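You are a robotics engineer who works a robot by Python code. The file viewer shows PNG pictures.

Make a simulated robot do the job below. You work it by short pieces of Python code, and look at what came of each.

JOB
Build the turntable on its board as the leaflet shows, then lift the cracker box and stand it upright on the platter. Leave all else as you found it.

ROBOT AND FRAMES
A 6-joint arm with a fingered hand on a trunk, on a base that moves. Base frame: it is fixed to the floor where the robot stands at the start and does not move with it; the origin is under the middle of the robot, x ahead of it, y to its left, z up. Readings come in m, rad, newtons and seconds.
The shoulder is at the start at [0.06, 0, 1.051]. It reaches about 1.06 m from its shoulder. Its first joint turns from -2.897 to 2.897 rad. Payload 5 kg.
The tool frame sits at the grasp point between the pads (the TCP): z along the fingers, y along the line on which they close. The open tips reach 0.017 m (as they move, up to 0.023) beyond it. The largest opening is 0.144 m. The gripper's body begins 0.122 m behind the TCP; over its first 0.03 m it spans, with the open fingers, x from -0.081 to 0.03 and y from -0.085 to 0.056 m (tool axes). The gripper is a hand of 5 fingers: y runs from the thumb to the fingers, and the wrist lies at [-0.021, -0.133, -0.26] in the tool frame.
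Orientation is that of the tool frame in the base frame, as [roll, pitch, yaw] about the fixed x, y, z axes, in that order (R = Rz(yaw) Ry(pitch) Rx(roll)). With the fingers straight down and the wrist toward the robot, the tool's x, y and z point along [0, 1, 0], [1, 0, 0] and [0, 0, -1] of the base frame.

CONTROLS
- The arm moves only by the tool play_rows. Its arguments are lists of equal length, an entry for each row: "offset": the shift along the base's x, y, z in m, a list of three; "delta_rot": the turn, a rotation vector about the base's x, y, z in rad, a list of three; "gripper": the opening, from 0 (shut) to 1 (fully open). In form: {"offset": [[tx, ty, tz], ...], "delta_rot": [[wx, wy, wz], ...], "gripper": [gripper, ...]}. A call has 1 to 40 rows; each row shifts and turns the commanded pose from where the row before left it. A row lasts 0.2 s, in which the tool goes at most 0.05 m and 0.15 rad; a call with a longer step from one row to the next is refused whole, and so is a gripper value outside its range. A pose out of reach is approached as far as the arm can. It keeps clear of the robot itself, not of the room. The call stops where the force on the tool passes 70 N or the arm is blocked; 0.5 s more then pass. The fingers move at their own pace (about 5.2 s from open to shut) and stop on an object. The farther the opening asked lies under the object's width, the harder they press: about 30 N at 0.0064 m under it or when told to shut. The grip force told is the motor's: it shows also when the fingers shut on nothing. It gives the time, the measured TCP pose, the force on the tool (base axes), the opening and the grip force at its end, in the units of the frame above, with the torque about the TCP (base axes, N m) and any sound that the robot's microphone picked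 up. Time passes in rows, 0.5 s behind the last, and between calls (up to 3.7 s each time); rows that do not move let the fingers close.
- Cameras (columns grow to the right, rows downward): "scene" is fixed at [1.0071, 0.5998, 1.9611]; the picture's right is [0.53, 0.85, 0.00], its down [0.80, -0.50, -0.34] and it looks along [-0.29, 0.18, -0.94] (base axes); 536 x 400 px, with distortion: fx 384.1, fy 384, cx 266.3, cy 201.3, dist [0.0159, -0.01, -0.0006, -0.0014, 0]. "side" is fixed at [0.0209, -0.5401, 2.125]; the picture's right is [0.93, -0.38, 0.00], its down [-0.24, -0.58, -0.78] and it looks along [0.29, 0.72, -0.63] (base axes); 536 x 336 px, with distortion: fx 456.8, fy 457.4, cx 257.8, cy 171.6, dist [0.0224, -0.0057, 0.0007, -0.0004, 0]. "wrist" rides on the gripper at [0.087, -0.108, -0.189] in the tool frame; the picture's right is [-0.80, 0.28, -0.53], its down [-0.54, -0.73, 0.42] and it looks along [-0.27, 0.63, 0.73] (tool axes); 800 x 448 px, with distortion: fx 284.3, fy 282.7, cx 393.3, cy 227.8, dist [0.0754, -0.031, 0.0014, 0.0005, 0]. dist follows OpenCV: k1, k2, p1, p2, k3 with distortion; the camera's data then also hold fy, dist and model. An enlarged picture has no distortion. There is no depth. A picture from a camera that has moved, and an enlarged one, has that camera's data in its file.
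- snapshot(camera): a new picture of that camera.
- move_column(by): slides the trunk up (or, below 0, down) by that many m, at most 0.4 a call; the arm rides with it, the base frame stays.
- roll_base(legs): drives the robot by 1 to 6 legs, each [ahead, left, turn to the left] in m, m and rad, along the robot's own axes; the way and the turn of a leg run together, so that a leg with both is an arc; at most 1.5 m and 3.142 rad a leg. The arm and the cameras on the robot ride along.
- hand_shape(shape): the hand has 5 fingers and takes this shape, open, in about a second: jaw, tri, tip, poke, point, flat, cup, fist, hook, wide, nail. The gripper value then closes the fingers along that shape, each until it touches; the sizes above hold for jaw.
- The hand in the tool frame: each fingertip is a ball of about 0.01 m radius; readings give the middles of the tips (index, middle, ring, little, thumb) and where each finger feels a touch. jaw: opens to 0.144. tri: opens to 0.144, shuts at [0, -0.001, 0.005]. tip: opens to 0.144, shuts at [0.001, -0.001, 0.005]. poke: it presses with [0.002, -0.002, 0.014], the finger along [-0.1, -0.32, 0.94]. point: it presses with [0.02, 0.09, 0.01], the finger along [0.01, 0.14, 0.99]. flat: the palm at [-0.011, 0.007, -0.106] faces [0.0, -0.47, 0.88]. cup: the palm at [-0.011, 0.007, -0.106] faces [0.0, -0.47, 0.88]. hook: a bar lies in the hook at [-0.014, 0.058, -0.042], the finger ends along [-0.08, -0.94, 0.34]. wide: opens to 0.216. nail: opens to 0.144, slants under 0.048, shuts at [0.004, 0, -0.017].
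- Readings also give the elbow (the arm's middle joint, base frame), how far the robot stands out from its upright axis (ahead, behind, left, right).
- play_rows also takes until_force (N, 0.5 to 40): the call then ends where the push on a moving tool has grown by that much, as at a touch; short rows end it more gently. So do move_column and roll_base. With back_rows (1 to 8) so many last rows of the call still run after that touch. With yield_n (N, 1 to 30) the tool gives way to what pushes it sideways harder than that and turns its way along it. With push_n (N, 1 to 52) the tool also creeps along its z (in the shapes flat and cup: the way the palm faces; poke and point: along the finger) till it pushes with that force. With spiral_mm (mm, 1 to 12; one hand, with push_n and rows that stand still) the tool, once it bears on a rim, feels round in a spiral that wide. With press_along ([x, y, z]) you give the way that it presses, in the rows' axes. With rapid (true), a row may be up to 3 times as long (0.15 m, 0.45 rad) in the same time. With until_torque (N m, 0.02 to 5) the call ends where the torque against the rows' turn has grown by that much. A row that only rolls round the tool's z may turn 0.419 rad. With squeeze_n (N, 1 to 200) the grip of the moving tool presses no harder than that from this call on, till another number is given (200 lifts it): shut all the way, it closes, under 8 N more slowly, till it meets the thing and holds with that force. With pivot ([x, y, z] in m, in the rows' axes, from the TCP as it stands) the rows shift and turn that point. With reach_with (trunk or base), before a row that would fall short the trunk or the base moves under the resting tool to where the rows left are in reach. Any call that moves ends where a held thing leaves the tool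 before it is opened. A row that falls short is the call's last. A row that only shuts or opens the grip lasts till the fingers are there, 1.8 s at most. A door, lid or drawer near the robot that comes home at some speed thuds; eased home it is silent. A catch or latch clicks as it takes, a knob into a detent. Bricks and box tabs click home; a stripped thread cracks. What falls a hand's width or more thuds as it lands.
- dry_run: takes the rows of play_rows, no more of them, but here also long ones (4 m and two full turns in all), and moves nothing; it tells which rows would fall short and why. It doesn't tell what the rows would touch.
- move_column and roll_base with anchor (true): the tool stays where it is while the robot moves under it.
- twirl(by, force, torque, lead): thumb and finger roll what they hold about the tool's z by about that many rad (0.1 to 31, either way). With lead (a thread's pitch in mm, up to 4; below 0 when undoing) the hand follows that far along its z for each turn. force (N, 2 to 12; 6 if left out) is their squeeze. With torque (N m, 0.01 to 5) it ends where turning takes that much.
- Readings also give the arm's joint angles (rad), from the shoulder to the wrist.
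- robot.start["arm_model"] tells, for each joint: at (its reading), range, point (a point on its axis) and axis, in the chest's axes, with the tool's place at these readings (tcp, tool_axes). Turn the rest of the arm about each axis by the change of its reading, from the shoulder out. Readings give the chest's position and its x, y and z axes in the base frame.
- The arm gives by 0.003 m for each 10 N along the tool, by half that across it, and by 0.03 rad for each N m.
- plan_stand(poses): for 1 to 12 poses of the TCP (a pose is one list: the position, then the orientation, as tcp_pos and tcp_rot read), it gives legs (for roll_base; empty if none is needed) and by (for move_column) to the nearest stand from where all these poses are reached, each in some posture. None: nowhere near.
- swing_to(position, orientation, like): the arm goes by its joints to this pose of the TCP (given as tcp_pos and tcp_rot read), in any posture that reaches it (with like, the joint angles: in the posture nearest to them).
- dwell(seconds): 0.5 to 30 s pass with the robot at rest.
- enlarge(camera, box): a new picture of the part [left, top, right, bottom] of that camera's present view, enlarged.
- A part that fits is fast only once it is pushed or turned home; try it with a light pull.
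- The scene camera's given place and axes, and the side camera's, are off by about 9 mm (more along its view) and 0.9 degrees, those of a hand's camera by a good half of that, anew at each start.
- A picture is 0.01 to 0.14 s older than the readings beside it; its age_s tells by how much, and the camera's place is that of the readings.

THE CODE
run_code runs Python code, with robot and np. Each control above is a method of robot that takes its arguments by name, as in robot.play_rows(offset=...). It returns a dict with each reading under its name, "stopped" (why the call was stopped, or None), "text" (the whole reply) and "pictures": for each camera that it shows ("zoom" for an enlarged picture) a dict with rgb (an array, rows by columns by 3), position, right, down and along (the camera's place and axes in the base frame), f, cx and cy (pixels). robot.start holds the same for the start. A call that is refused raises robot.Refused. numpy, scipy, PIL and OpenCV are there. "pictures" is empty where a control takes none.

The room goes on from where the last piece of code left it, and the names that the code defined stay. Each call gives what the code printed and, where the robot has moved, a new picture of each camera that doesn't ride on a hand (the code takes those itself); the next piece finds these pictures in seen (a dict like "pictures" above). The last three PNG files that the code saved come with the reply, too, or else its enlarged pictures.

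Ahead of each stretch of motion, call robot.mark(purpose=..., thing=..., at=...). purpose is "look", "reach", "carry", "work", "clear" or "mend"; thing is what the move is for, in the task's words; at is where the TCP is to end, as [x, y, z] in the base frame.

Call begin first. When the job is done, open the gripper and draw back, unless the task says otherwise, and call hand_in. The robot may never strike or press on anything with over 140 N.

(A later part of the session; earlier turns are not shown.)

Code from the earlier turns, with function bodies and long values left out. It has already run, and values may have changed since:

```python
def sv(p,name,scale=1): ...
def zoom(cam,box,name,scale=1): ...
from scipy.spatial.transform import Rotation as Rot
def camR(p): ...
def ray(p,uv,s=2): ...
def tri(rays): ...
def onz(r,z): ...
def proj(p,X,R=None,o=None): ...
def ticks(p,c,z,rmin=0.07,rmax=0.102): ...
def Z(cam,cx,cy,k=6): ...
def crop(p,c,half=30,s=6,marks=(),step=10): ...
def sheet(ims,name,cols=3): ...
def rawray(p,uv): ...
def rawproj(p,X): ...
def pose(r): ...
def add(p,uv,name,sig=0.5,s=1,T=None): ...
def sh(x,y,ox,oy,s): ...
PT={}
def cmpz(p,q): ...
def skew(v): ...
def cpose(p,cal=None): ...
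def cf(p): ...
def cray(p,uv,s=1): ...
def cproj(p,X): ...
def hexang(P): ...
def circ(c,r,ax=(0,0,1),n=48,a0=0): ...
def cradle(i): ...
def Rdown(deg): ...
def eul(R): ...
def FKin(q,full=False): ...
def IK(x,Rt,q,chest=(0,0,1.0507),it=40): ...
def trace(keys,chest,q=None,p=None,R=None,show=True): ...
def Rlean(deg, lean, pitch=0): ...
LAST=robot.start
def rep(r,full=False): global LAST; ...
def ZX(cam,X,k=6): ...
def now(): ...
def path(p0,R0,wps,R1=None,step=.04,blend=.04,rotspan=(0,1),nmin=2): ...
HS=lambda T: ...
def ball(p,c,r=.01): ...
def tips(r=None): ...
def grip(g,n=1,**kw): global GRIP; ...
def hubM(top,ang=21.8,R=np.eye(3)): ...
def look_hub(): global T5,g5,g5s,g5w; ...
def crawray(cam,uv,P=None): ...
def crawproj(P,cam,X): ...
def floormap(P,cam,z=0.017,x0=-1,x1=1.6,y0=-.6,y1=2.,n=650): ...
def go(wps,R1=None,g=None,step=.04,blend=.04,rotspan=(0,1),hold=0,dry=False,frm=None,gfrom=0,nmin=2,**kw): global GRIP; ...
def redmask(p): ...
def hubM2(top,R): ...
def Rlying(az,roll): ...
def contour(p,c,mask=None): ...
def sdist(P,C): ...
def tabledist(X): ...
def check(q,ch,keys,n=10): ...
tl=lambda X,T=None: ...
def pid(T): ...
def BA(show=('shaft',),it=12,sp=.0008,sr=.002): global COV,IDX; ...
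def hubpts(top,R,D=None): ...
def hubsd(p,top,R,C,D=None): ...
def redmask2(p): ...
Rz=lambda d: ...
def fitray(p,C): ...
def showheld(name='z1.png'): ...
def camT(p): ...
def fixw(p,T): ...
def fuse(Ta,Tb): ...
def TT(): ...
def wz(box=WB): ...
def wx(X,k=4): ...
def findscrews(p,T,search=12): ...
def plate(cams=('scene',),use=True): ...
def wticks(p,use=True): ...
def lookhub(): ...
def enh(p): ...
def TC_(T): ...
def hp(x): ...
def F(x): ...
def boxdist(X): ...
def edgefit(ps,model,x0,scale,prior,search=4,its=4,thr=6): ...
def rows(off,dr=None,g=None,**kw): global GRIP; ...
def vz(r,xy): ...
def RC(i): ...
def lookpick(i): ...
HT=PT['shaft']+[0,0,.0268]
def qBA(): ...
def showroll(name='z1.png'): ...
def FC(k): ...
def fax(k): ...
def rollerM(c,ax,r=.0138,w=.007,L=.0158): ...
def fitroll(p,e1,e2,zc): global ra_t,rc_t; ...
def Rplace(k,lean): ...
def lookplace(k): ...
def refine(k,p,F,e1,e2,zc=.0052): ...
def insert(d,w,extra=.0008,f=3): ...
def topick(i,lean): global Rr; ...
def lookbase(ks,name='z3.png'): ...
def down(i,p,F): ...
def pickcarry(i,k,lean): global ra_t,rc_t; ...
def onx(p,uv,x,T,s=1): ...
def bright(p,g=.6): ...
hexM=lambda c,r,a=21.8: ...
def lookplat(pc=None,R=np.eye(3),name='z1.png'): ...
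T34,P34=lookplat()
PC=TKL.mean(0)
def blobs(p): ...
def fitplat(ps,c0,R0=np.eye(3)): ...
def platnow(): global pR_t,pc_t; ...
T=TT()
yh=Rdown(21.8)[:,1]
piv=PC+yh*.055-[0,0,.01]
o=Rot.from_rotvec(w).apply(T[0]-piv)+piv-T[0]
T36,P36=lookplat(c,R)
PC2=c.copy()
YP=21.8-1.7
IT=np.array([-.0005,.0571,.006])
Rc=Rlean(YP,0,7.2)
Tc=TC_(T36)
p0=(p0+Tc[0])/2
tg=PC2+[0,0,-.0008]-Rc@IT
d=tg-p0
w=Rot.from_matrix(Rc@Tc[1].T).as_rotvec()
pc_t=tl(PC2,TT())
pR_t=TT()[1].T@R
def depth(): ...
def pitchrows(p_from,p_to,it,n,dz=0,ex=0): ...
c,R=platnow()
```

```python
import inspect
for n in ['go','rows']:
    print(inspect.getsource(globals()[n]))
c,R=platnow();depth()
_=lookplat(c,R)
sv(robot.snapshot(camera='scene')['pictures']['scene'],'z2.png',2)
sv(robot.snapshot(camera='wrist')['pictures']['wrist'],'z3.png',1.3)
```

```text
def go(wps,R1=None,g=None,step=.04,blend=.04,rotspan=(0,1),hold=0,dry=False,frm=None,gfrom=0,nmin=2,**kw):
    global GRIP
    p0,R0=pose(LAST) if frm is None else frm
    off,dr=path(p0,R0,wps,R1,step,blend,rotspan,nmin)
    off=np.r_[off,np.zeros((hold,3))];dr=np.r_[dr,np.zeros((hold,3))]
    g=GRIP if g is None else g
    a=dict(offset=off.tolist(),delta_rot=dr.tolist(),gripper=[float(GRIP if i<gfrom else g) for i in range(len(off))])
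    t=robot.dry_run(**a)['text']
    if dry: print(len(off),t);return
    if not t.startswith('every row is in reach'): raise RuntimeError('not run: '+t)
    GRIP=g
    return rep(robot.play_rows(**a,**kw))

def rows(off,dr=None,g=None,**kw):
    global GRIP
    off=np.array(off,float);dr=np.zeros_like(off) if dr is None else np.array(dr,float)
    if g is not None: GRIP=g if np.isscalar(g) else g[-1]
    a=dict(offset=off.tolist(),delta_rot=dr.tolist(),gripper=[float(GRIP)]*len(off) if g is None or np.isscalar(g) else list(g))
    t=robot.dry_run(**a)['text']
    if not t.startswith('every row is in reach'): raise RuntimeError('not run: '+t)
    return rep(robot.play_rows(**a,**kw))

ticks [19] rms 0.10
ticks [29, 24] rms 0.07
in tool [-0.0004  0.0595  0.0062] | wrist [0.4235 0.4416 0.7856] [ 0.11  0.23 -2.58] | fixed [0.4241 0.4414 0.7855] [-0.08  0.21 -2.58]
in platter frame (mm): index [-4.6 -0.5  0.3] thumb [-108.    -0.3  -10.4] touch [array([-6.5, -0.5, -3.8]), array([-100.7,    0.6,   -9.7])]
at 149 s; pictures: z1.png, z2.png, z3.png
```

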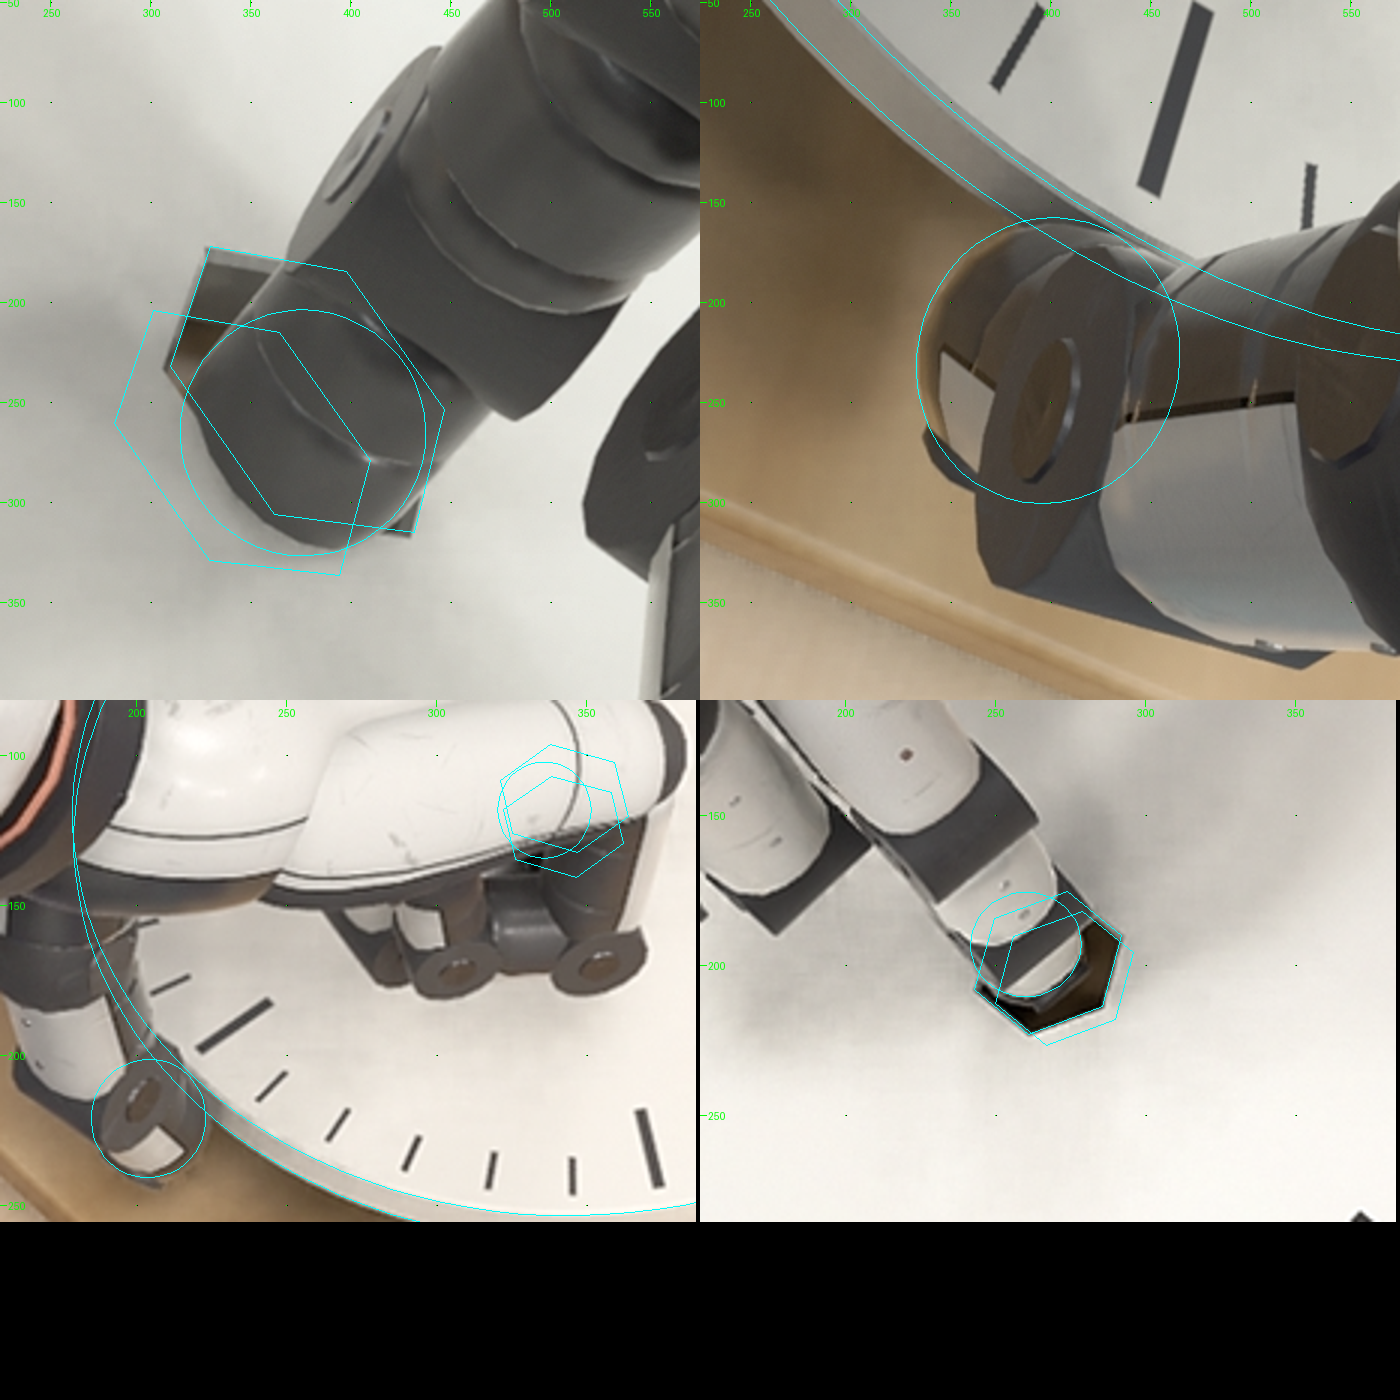

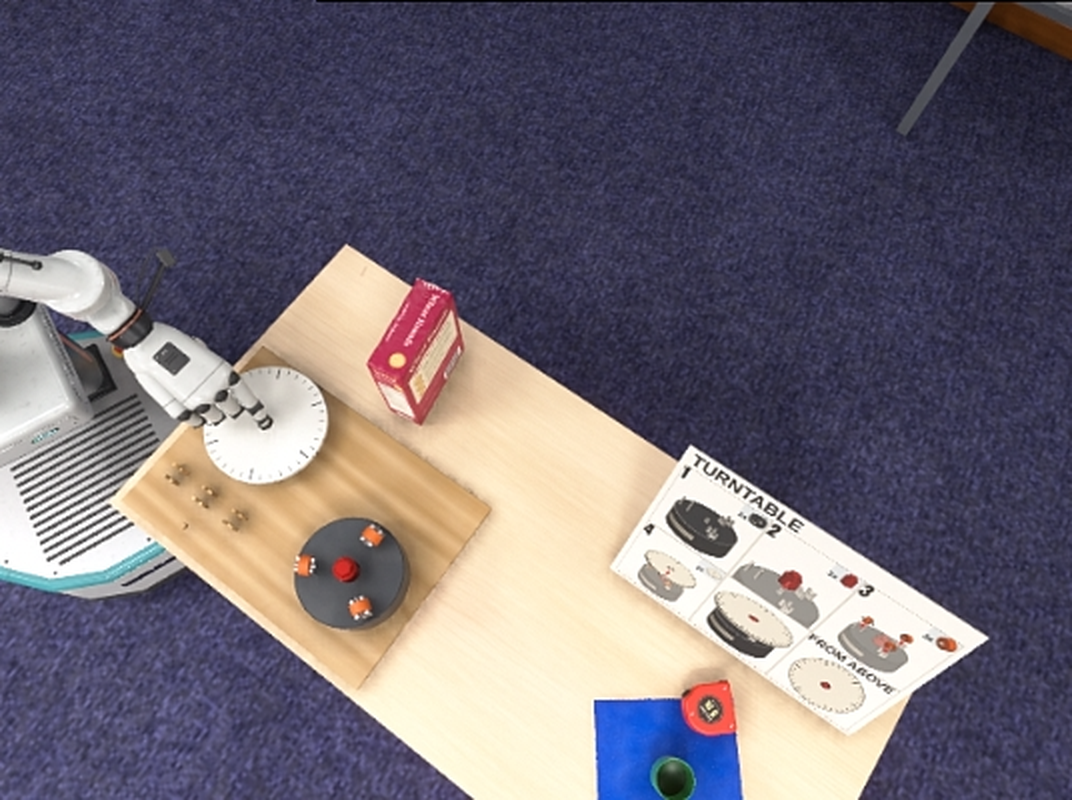

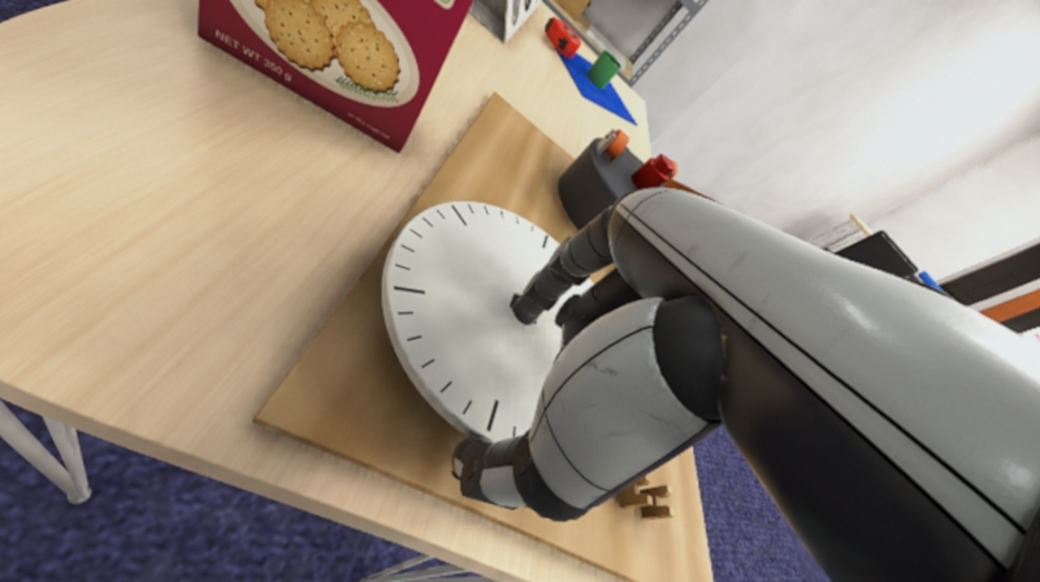

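```python
robot.mark(purpose='carry',thing='platter',at=[0.367,0.422,0.789])
rows(*pitchrows(5.9,1.9,np.array([-.0005,.054,.006]),4))
c,R=platnow();depth()
_=lookplat(c,R)
```

```text
t 150.4 stop None | p [0.3692 0.4225 0.7891] yaw 20.06 z [ 0.044   0.0182 -0.9989] | F [0.9, 0.3, 6.0] M [0.24, -0.56, 0.08] w 0.0817 ff 18.2
   fingertips [[-0.0003, 0.0538, 0.0044], [-0.0107, -0.0037, -0.0827], [-0.0347, -0.0073, -0.0918], [-0.0514, -0.0076, -0.1005], [0.0008, -0.0501, 0.0045]]
   touch [[0.0001, 0.0497, 0.0075], None, None, None, [0.0012, -0.0406, 0.0042]]
   joint angles [-1.121, 0.028, 0.0, 2.173, -1.077, 0.688, 1.26]
   joints allow a turn about the tool's z of [3.142, -0.349]
   chest position [-0.0019, -0.0075, 0.9011]
ticks [18] rms 0.08
ticks [29, 22] rms 0.07
in tool [-0.0003  0.0588  0.0044] | wrist [0.4243 0.4417 0.7879] [-0.65  2.59 -2.4 ] | fixed [0.4247 0.4413 0.7875] [-0.76  2.55 -2.46]
in platter frame (mm): index [-4.9 -0.  -0.5] thumb [-108.4   -0.1  -10.2] touch [array([-8.7,  0.3, -4. ]), array([-99. ,   0.4,  -9.1])]
at 150 s; pictures: scene, side, z1.png
```

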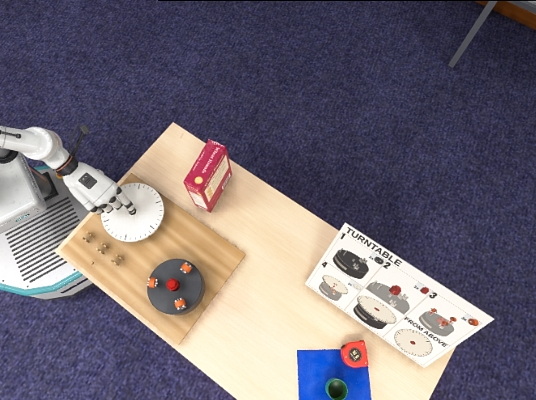

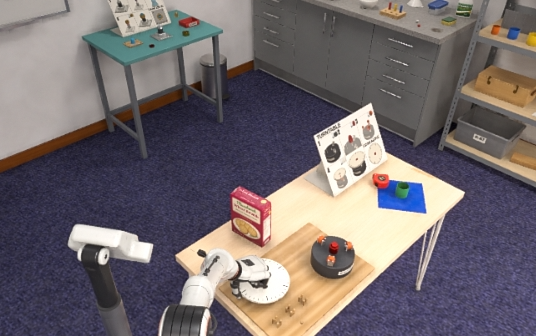

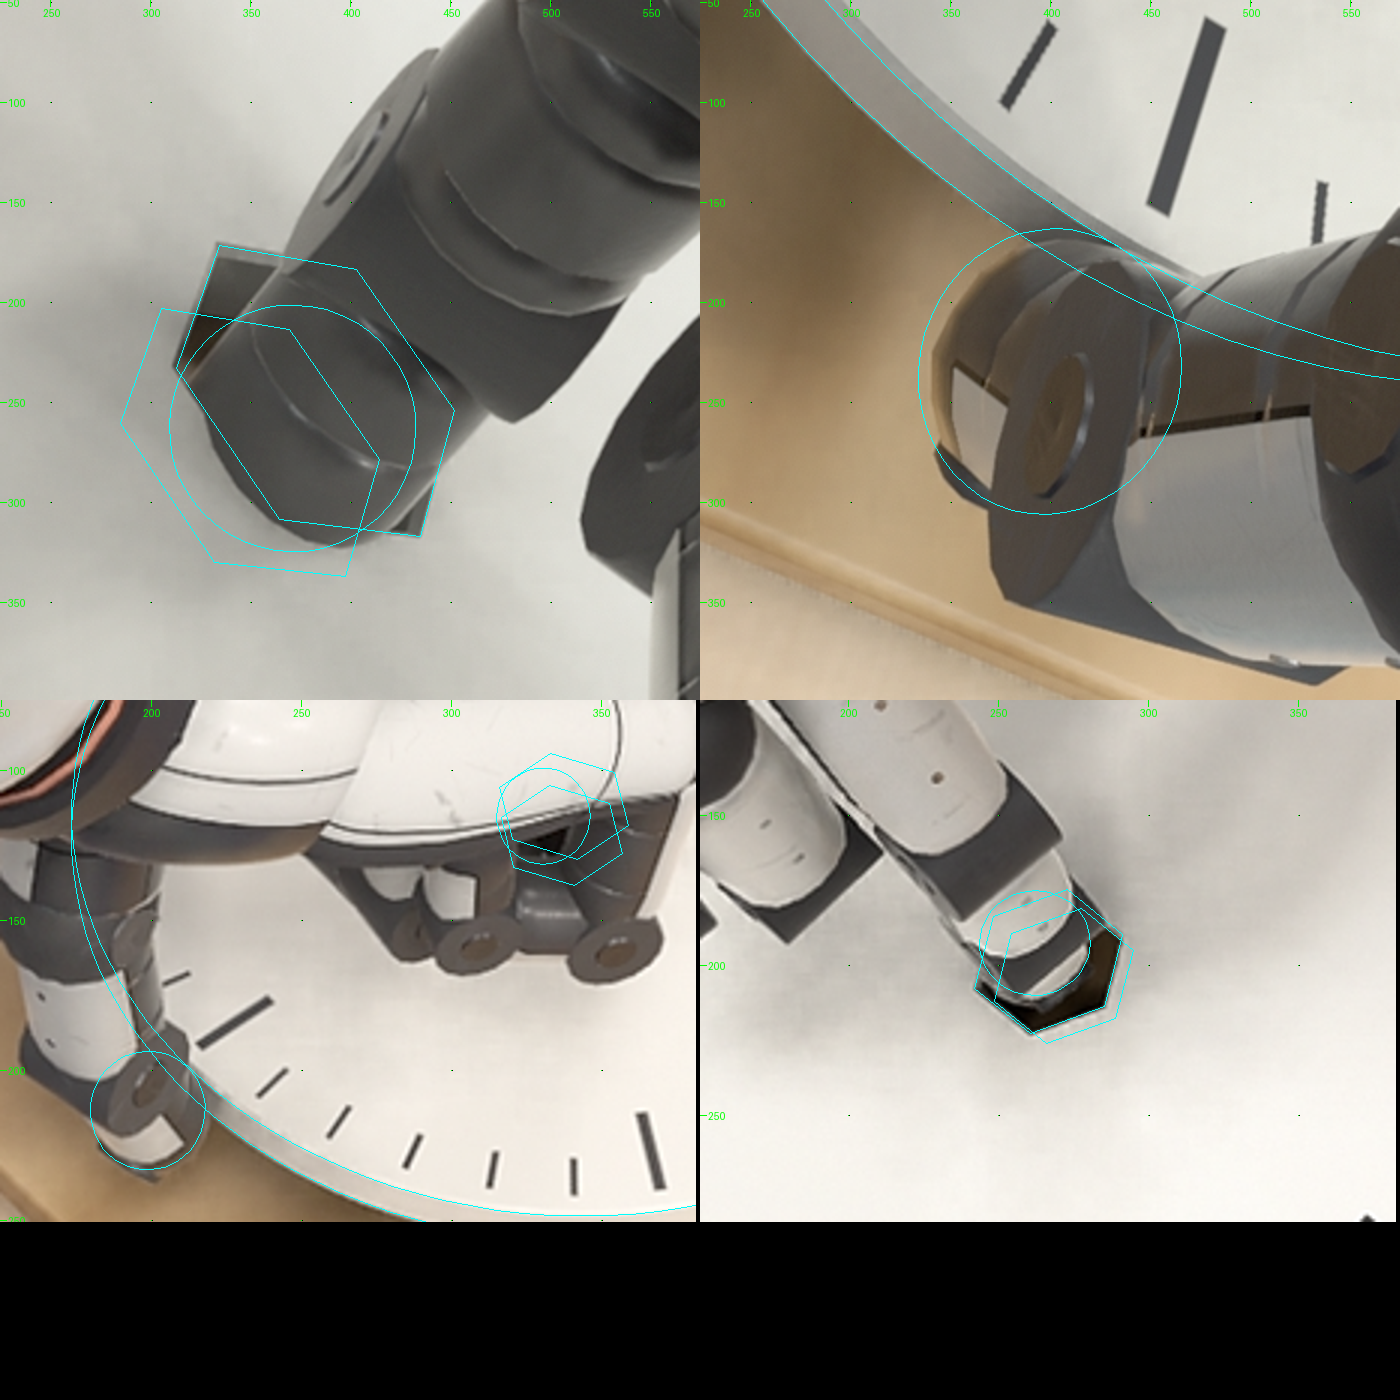

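```python
rows(*pitchrows(1.9,-0.6,np.array([-.0005,.054,.006]),3))
c,R=platnow();depth()
_=lookplat(c,R)
```

```text
t 151.5 stop None | p [0.3697 0.4228 0.7918] yaw 19.89 z [ 0.0065  0.0013 -1.    ] | F [2.4, 1.6, 5.9] M [0.22, -0.64, 0.0] w 0.0815 ff 18.3
   fingertips [[-0.0012, 0.0537, 0.0052], [-0.0107, -0.0037, -0.0827], [-0.0347, -0.0073, -0.0918], [-0.0514, -0.0076, -0.1005], [0.0004, -0.048, 0.0039]]
   touch [[-0.0007, 0.0492, 0.006], None, None, None, [0.0008, -0.0403, 0.0052]]
   joint angles [-1.107, 0.038, 0.0, 2.138, -0.986, 0.709, 1.152]
   joints allow a turn about the tool's z of [3.316, -0.349]
   chest position [-0.0018, -0.0075, 0.9012]
ticks [18] rms 0.08
ticks [29, 21] rms 0.08
in tool [-0.0008  0.0588  0.0031] | wrist [0.4249 0.4418 0.789 ] [-1.1   4.01 -2.77] | fixed [0.4248 0.4415 0.7887] [-1.2   3.96 -2.8 ]
in platter frame (mm): index [-4.9 -0.5 -2.5] thumb [-106.4   -0.4   -9.2] touch [array([-9.3, -0. , -3.6]), array([-98.6,   0.1,  -9.9])]
at 151 s; pictures: scene, side, z1.png
```

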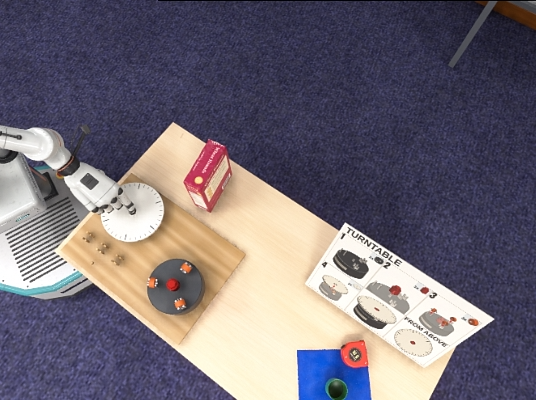

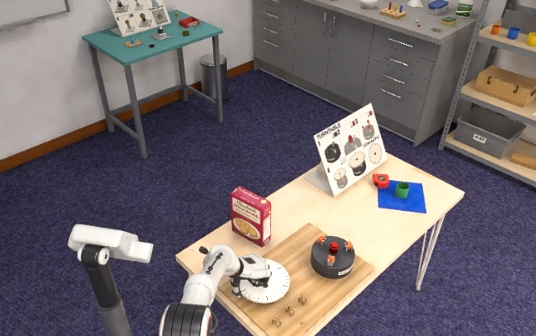

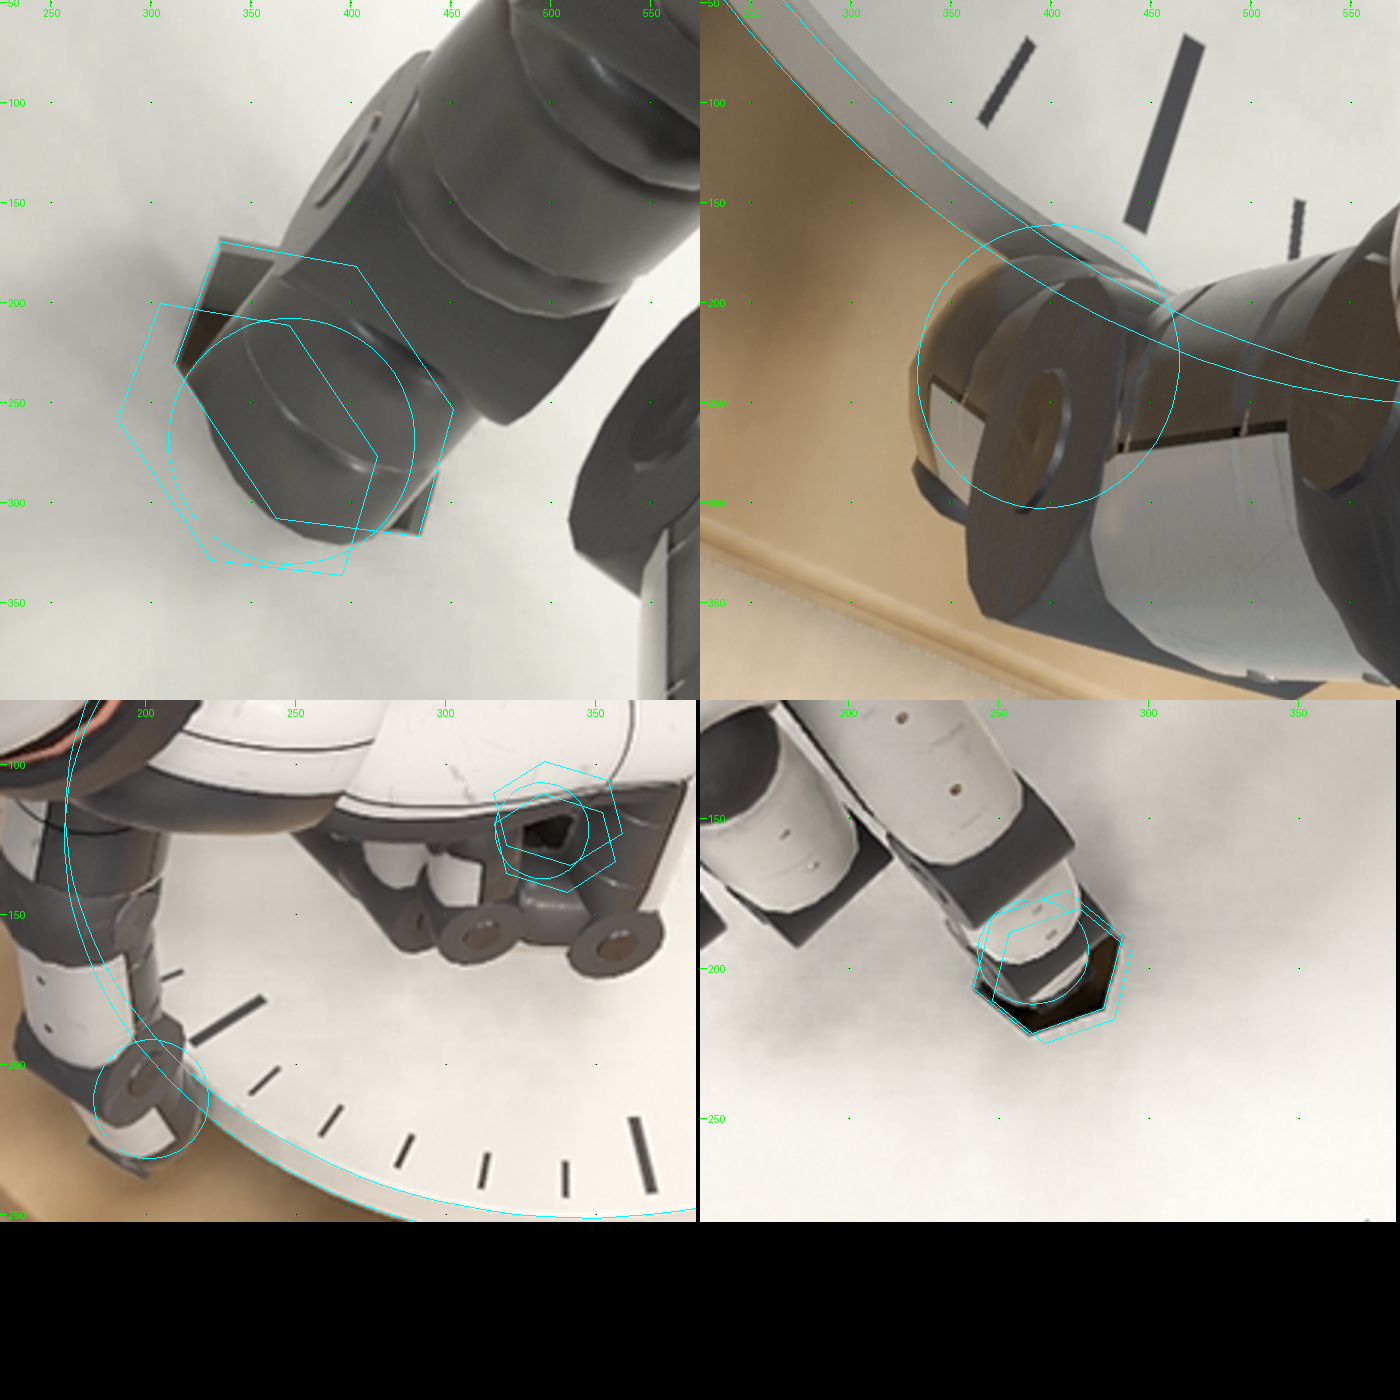

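```python
robot.mark(purpose='carry',thing='platter',at=[0.369,0.422,0.795])
rows(*pitchrows(-0.6,4.4,np.array([-.0005,.054,.006]),4,dz=.009))
c,R=platnow();depth()
_=lookplat(c,R)
```

```text
t 152.8 stop None | p [0.3645 0.4207 0.7908] yaw 19.77 z [ 0.0625  0.0257 -0.9977] | F [-1.4, -0.5, -3.8] M [-0.1, 0.2, -0.04] w 0.0816 ff 17.8
   fingertips [[-0.0002, 0.0524, 0.0064], [-0.0121, -0.0026, -0.0845], [-0.0354, -0.0077, -0.0936], [-0.0514, -0.0076, -0.1005], [0.0004, -0.0501, 0.004]]
   touch [[-0.0009, 0.0471, 0.0048], None, None, None, [0.0014, -0.042, 0.0033]]
   joint angles [-1.134, 0.016, 0.0, 2.19, -1.119, 0.693, 1.307]
   joints allow a turn about the tool's z of [3.142, -0.349]
   chest position [-0.0017, -0.0072, 0.9011]
ticks [19] rms 0.08
ticks [29, 22] rms 0.08
in tool [-0.0003  0.0581  0.0048] | wrist [0.42   0.4402 0.7896] [-0.51  1.83 -2.28] | fixed [0.4214 0.4403 0.7897] [-0.64  1.83 -2.26]
in platter frame (mm): index [-5.5  0.1 -2.2] thumb [-107.7    0.3   -9.9] touch [array([-10.9,  -0.6,  -1.1]), array([-99.7,   1.3,  -8.4])]
at 153 s; pictures: scene, side, z1.png
```

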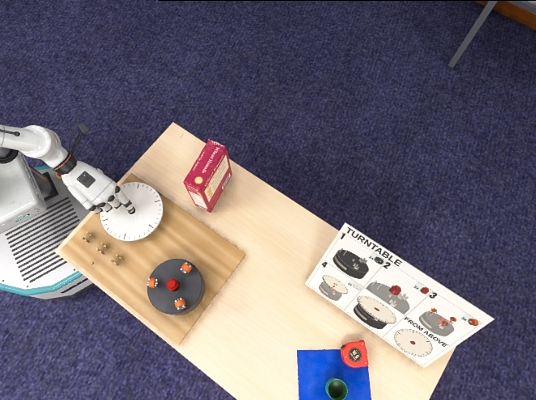

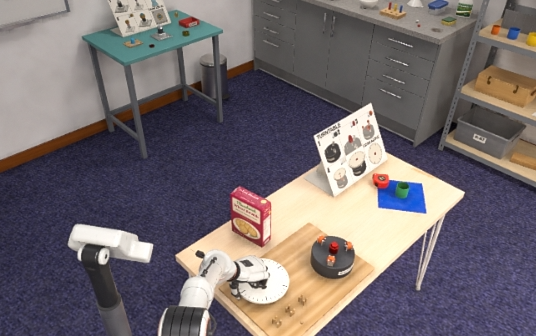

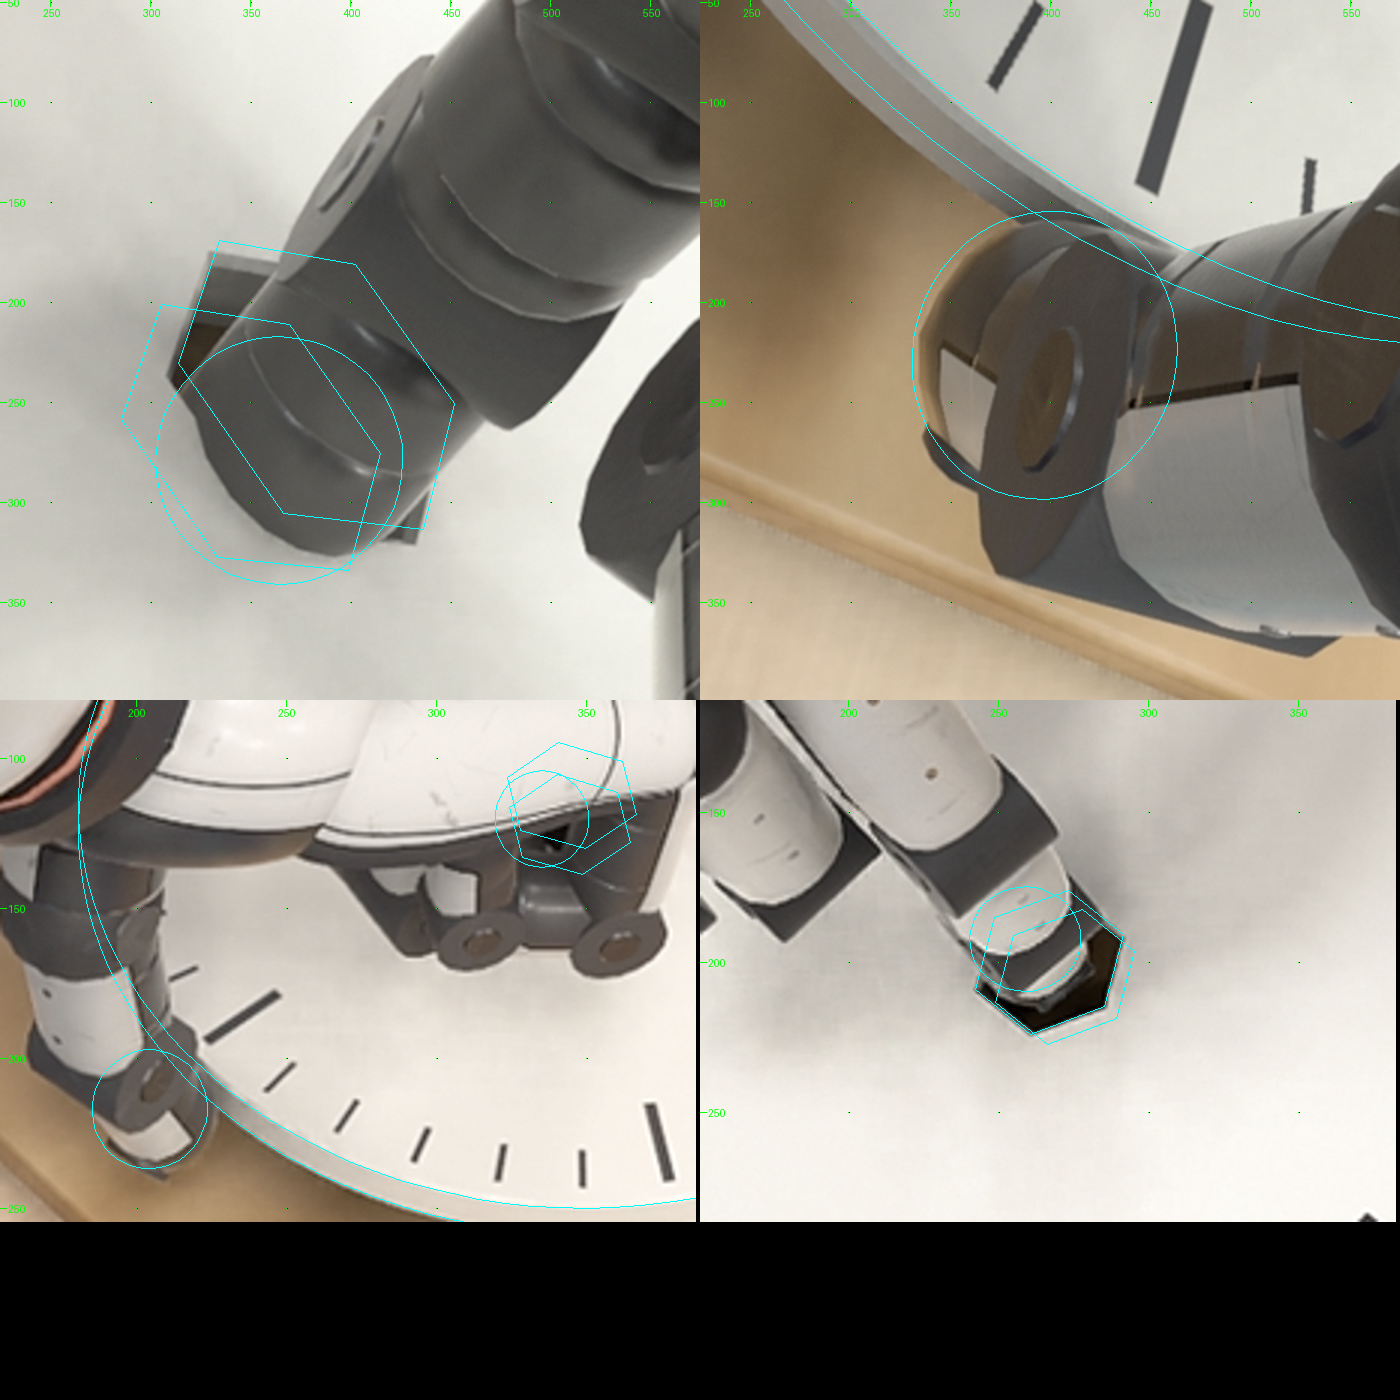

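```python
p_before=pc_t.copy();R_before=pR_t.copy()
rep(robot.dwell(seconds=2))
c,R=platnow();depth()
print('creep mm',((pc_t-p_before)*1e3).round(2),np.degrees(Rot.from_matrix(pR_t@R_before.T).as_rotvec()).round(2))
print('HT',HT, 'shaft',PT['shaft'])
Rt=pR_t.T
tgt=np.r_[HT[:2],HT[2]+.010+.018]-Rt@pc_t
print(Rt,tgt)
q=np.array(LAST['joint angles']);ch=LAST['chest position']
p,_=pose(LAST)
print(check(q,ch,[(p+[0.02,0,.09],Rt),(tgt,Rt),(tgt-[0,0,.03],Rt)]))
go([p+[0.0,0,.03],[.45,.423,tgt[2]+.004],tgt],Rt,dry=True,step=.018)
```

```text
t 154.8 stop None | p [0.3669 0.4198 0.7905] yaw 19.71 z [ 0.0598  0.0246 -0.9979] | F [-0.2, -0.2, -3.2] M [-0.09, 0.18, 0.03] w 0.0816 ff 18.1
   mean force [0.11, -0.08, -3.64]
   fingertips [[-0.0002, 0.0524, 0.0064], [-0.0121, -0.0026, -0.0845], [-0.0354, -0.0077, -0.0936], [-0.0514, -0.0076, -0.1005], [0.0004, -0.0501, 0.004]]
   touch [[-0.0008, 0.0471, 0.0042], None, None, None, [0.0011, -0.0415, 0.0042]]
   joint angles [-1.133, 0.014, 0.0, 2.19, -1.117, 0.691, 1.306]
   chest position [-0.0017, -0.0072, 0.9011]
ticks [19] rms 0.08
ticks [29, 22] rms 0.07
in tool [-0.0003  0.0581  0.0048] | wrist [0.4223 0.4393 0.7899] [-0.45  1.91 -2.31] | fixed [0.4219 0.4397 0.7897] [-0.56  1.91 -2.28]
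in platter frame (mm): index [-5.5  0.1 -2.2] thumb [-107.7    0.3   -9.9] touch [array([-11. ,  -0.5,  -0.5]), array([-99.2,   1. ,  -9.3])]
creep mm [ 0.01  0.03 -0.02] [-0.01  0.09 -0.  ]
HT [0.7166 0.4463 0.8514] shaft [0.7163 0.4462 0.8249]
[[-0.375   0.9224  0.0921]
 [ 0.927   0.3733  0.0359]
 [-0.0012  0.0988 -0.9951]] [0.6625 0.4247 0.8784]
(array([-0.6539,  0.4459,  0.    ,  1.49  , -0.5345,  0.5928,  0.3842]), np.float64(3.1607954763883095e-06), np.float64(0.06894915898073967), np.float64(0.38459362890556026), np.float64(0.17352203714194314))
22 every row is in reach
fingertips at the last pose, as now bent (base frame): [[0.712, 0.445, 0.88], [0.656, 0.41, 0.964], [0.661, 0.386, 0.973], [0.665, 0.371, 0.98], [0.617, 0.407, 0.871]]
at 155 s; pictures: scene, side, 531_zoom.png, 532_zoom.png, 533_zoom.png
```

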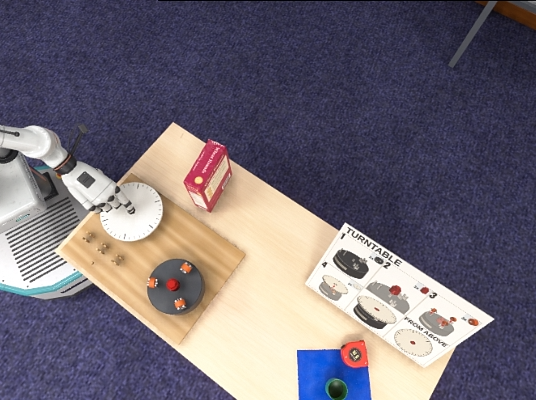

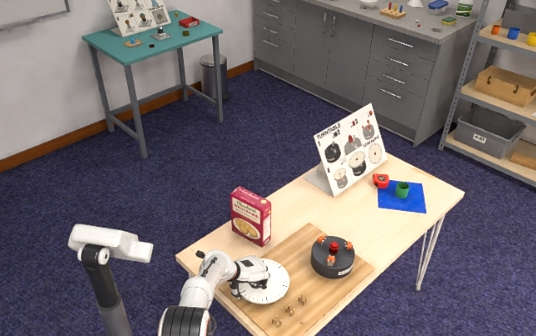

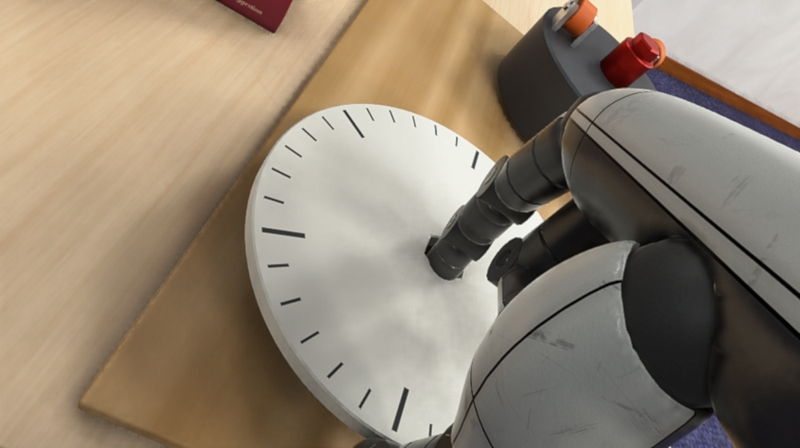

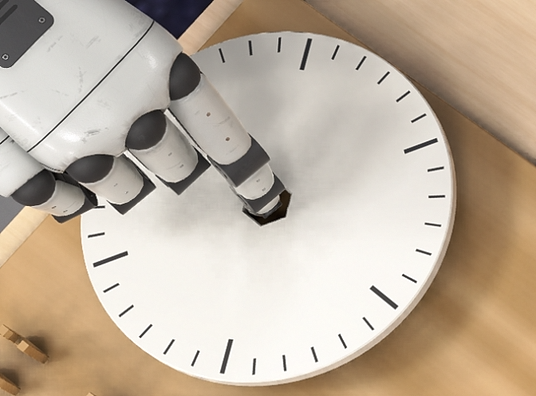

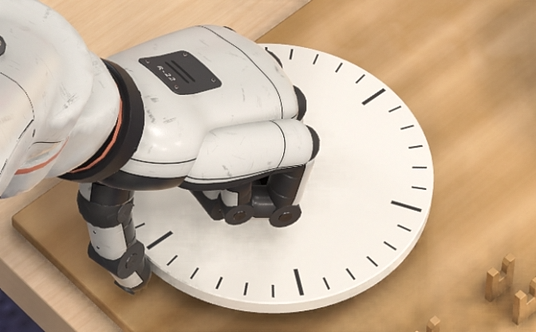

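```python
tgt=np.r_[PT['shaft'][:2],HT[2]+.010+.010]-Rt@pc_t
robot.mark(purpose='carry',thing='platter',at=tgt.round(4).tolist())
T=TT();p=T[0]
go([p+[0.0,0,.035],[.44,.423,tgt[2]+.016],tgt+[-.012,0,.012],tgt],Rt,step=.016,frm=T)
c,R=platnow();depth()
print('off from shaft mm',((c-np.r_[PT['shaft'][:2],HT[2]])*1e3).round(1))
_=lookplat(c,R)
```

```text
t 160.9 stop None | p [0.6603 0.4267 0.873 ] yaw 21.71 z [ 0.1002  0.0334 -0.9944] | F [-0.4, 0.3, -3.2] M [-0.04, 0.19, -0.02] w 0.0815 ff 17.7
   fingertips [[-0.0002, 0.0524, 0.0064], [-0.0121, -0.0026, -0.0845], [-0.0354, -0.0077, -0.0936], [-0.0514, -0.0076, -0.1005], [0.0004, -0.0501, 0.004]]
   touch [[-0.0012, 0.0464, 0.0049], None, None, None, [0.0017, -0.0418, 0.0044]]
   joint angles [-0.674, 0.417, 0.0, 1.47, -0.538, 0.642, 0.361]
   joints allow a turn about the tool's z of [1.396, -0.175]
   chest position [-0.0001, -0.0075, 0.9006]
ticks [19] rms 0.10
ticks [22, 19] rms 0.06
in tool [-0.0003  0.0581  0.0048] | wrist [0.7154 0.447  0.8743] [ 0.05 -0.3  -0.7 ] | fixed [0.7152 0.4466 0.8743] [ 0.11 -0.3  -0.75]
in platter frame (mm): index [-5.5  0.1 -2.2] thumb [-107.7   -0.5  -10.1] touch [array([-11.6,  -1. ,  -1.3]), array([-99.5,   0.9,  -9.7])]
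off from shaft mm [-1.1  0.4 22.9]
at 161 s; pictures: scene, side, z1.png
```

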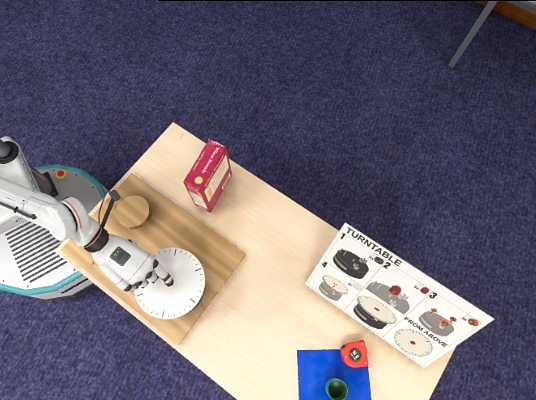

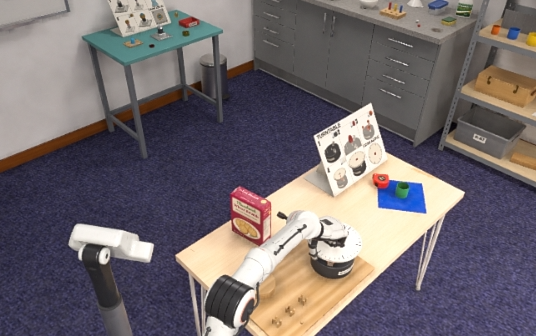

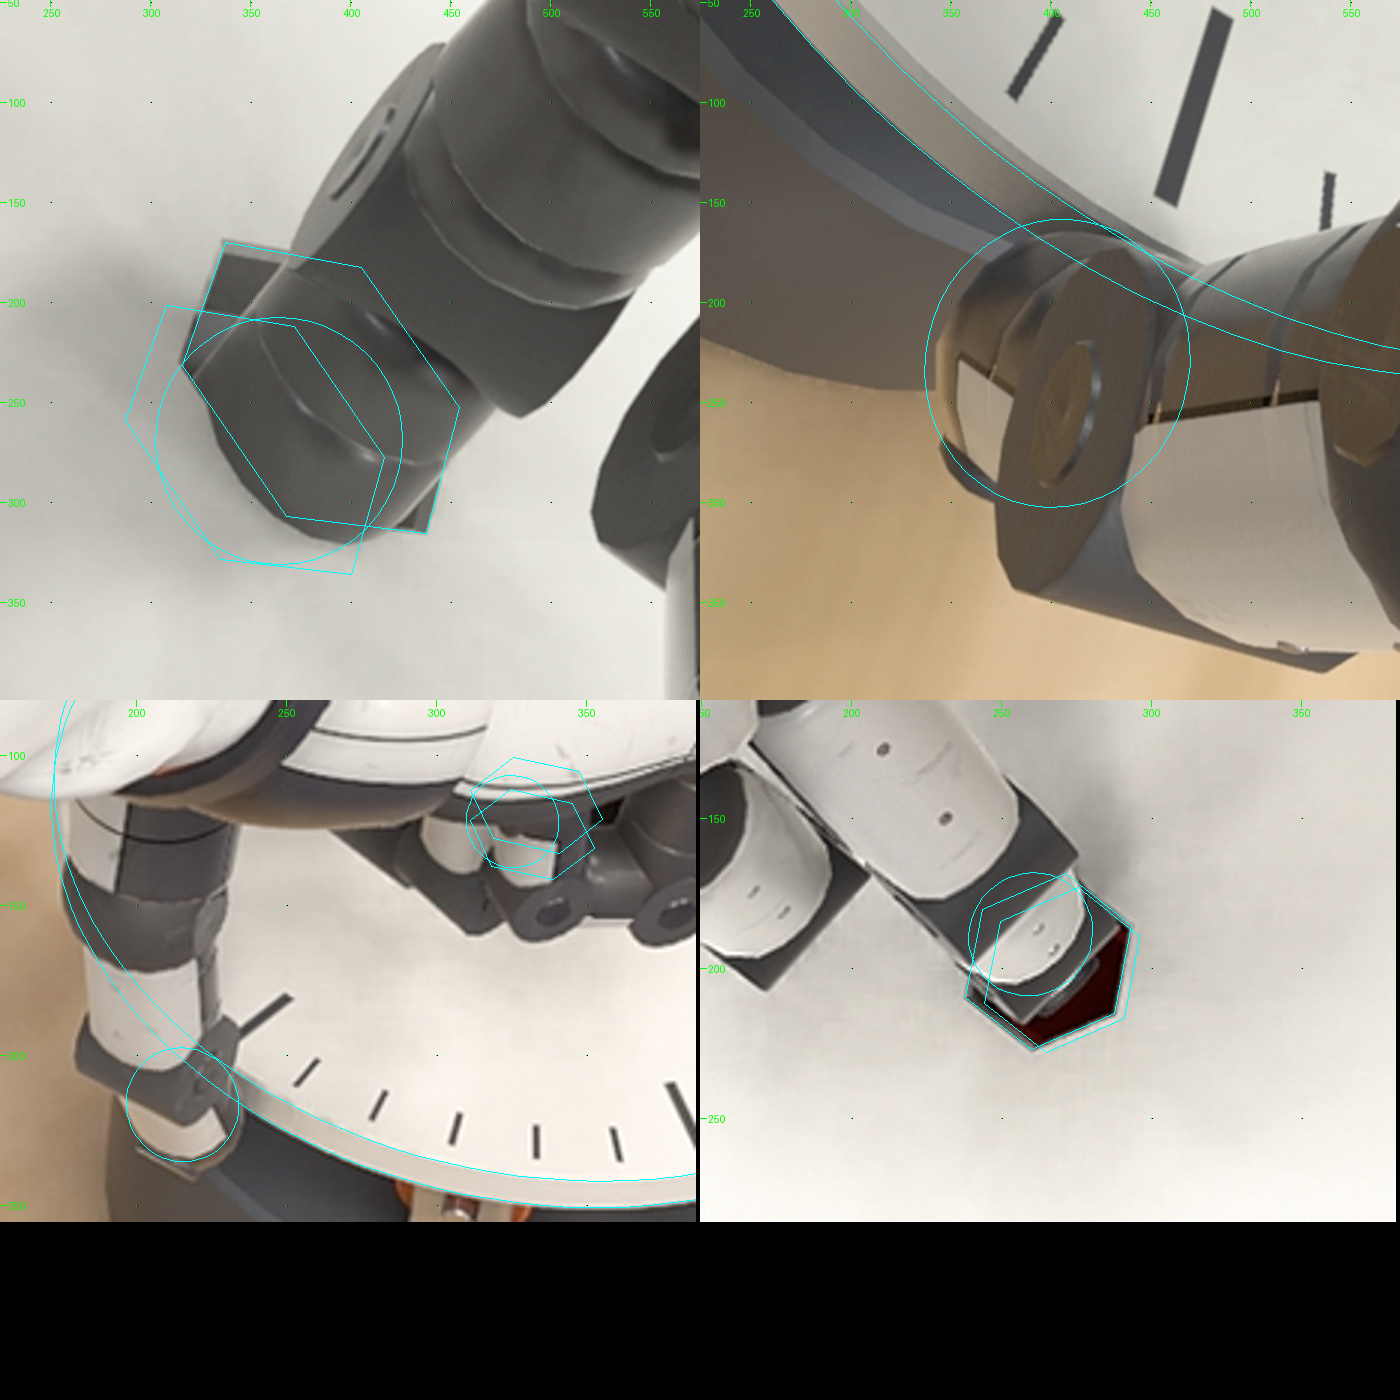

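```python
AX=np.array([.71645,.44625])
def corr(c,R,dz,n):
    T=TT();w=-Rot.from_matrix(R).as_rotvec();Rn=Rot.from_rotvec(w).as_matrix()
    o=np.r_[AX-c[:2],dz]+(np.eye(3)-Rn)@(T[1]@pc_t)
    return [o/n]*n,[w/n]*n
robot.mark(purpose='carry',thing='platter',at=[0.6625,0.4247,0.863])
rows(*corr(c,R,-.0098,4),until_force=2.5)
c,R=platnow();depth()
print('off from shaft mm',((c-np.r_[AX,HT[2]])*1e3).round(1))
_=lookplat(c,R)
```

```text
t 162.0 stop None | p [0.6626 0.4231 0.8632] yaw 22.76 z [ 0.0983  0.0303 -0.9947] | F [-0.1, 0.3, -3.4] M [-0.1, 0.22, 0.03] w 0.0815 ff 17.9
   fingertips [[-0.0002, 0.0524, 0.0064], [-0.0121, -0.0026, -0.0845], [-0.0354, -0.0077, -0.0936], [-0.0514, -0.0076, -0.1005], [0.0004, -0.0501, 0.004]]
   touch [[-0.0013, 0.0469, 0.0052], None, None, None, [0.0013, -0.0426, 0.0047]]
   joint angles [-0.665, 0.428, 0.0, 1.475, -0.511, 0.62, 0.332]
   joints allow a turn about the tool's z of [1.396, -0.175]
   chest position [-0.0001, -0.0075, 0.9006]
ticks [19] rms 0.11
ticks [24, 19] rms 0.08
in tool [-0.0003  0.0581  0.0047] | wrist [0.7162 0.446  0.8643] [-0.24 -0.15  0.32] | fixed [0.717  0.4463 0.8644] [-0.15 -0.13  0.29]
in platter frame (mm): index [-5.5  0.  -2.2] thumb [-107.7   -0.5  -10.2] touch [array([-11.1,  -1.1,  -1.6]), array([-100.2,    0.4,  -10.1])]
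off from shaft mm [ 0.6  0.1 13. ]
at 162 s; pictures: scene, side, z1.png
```

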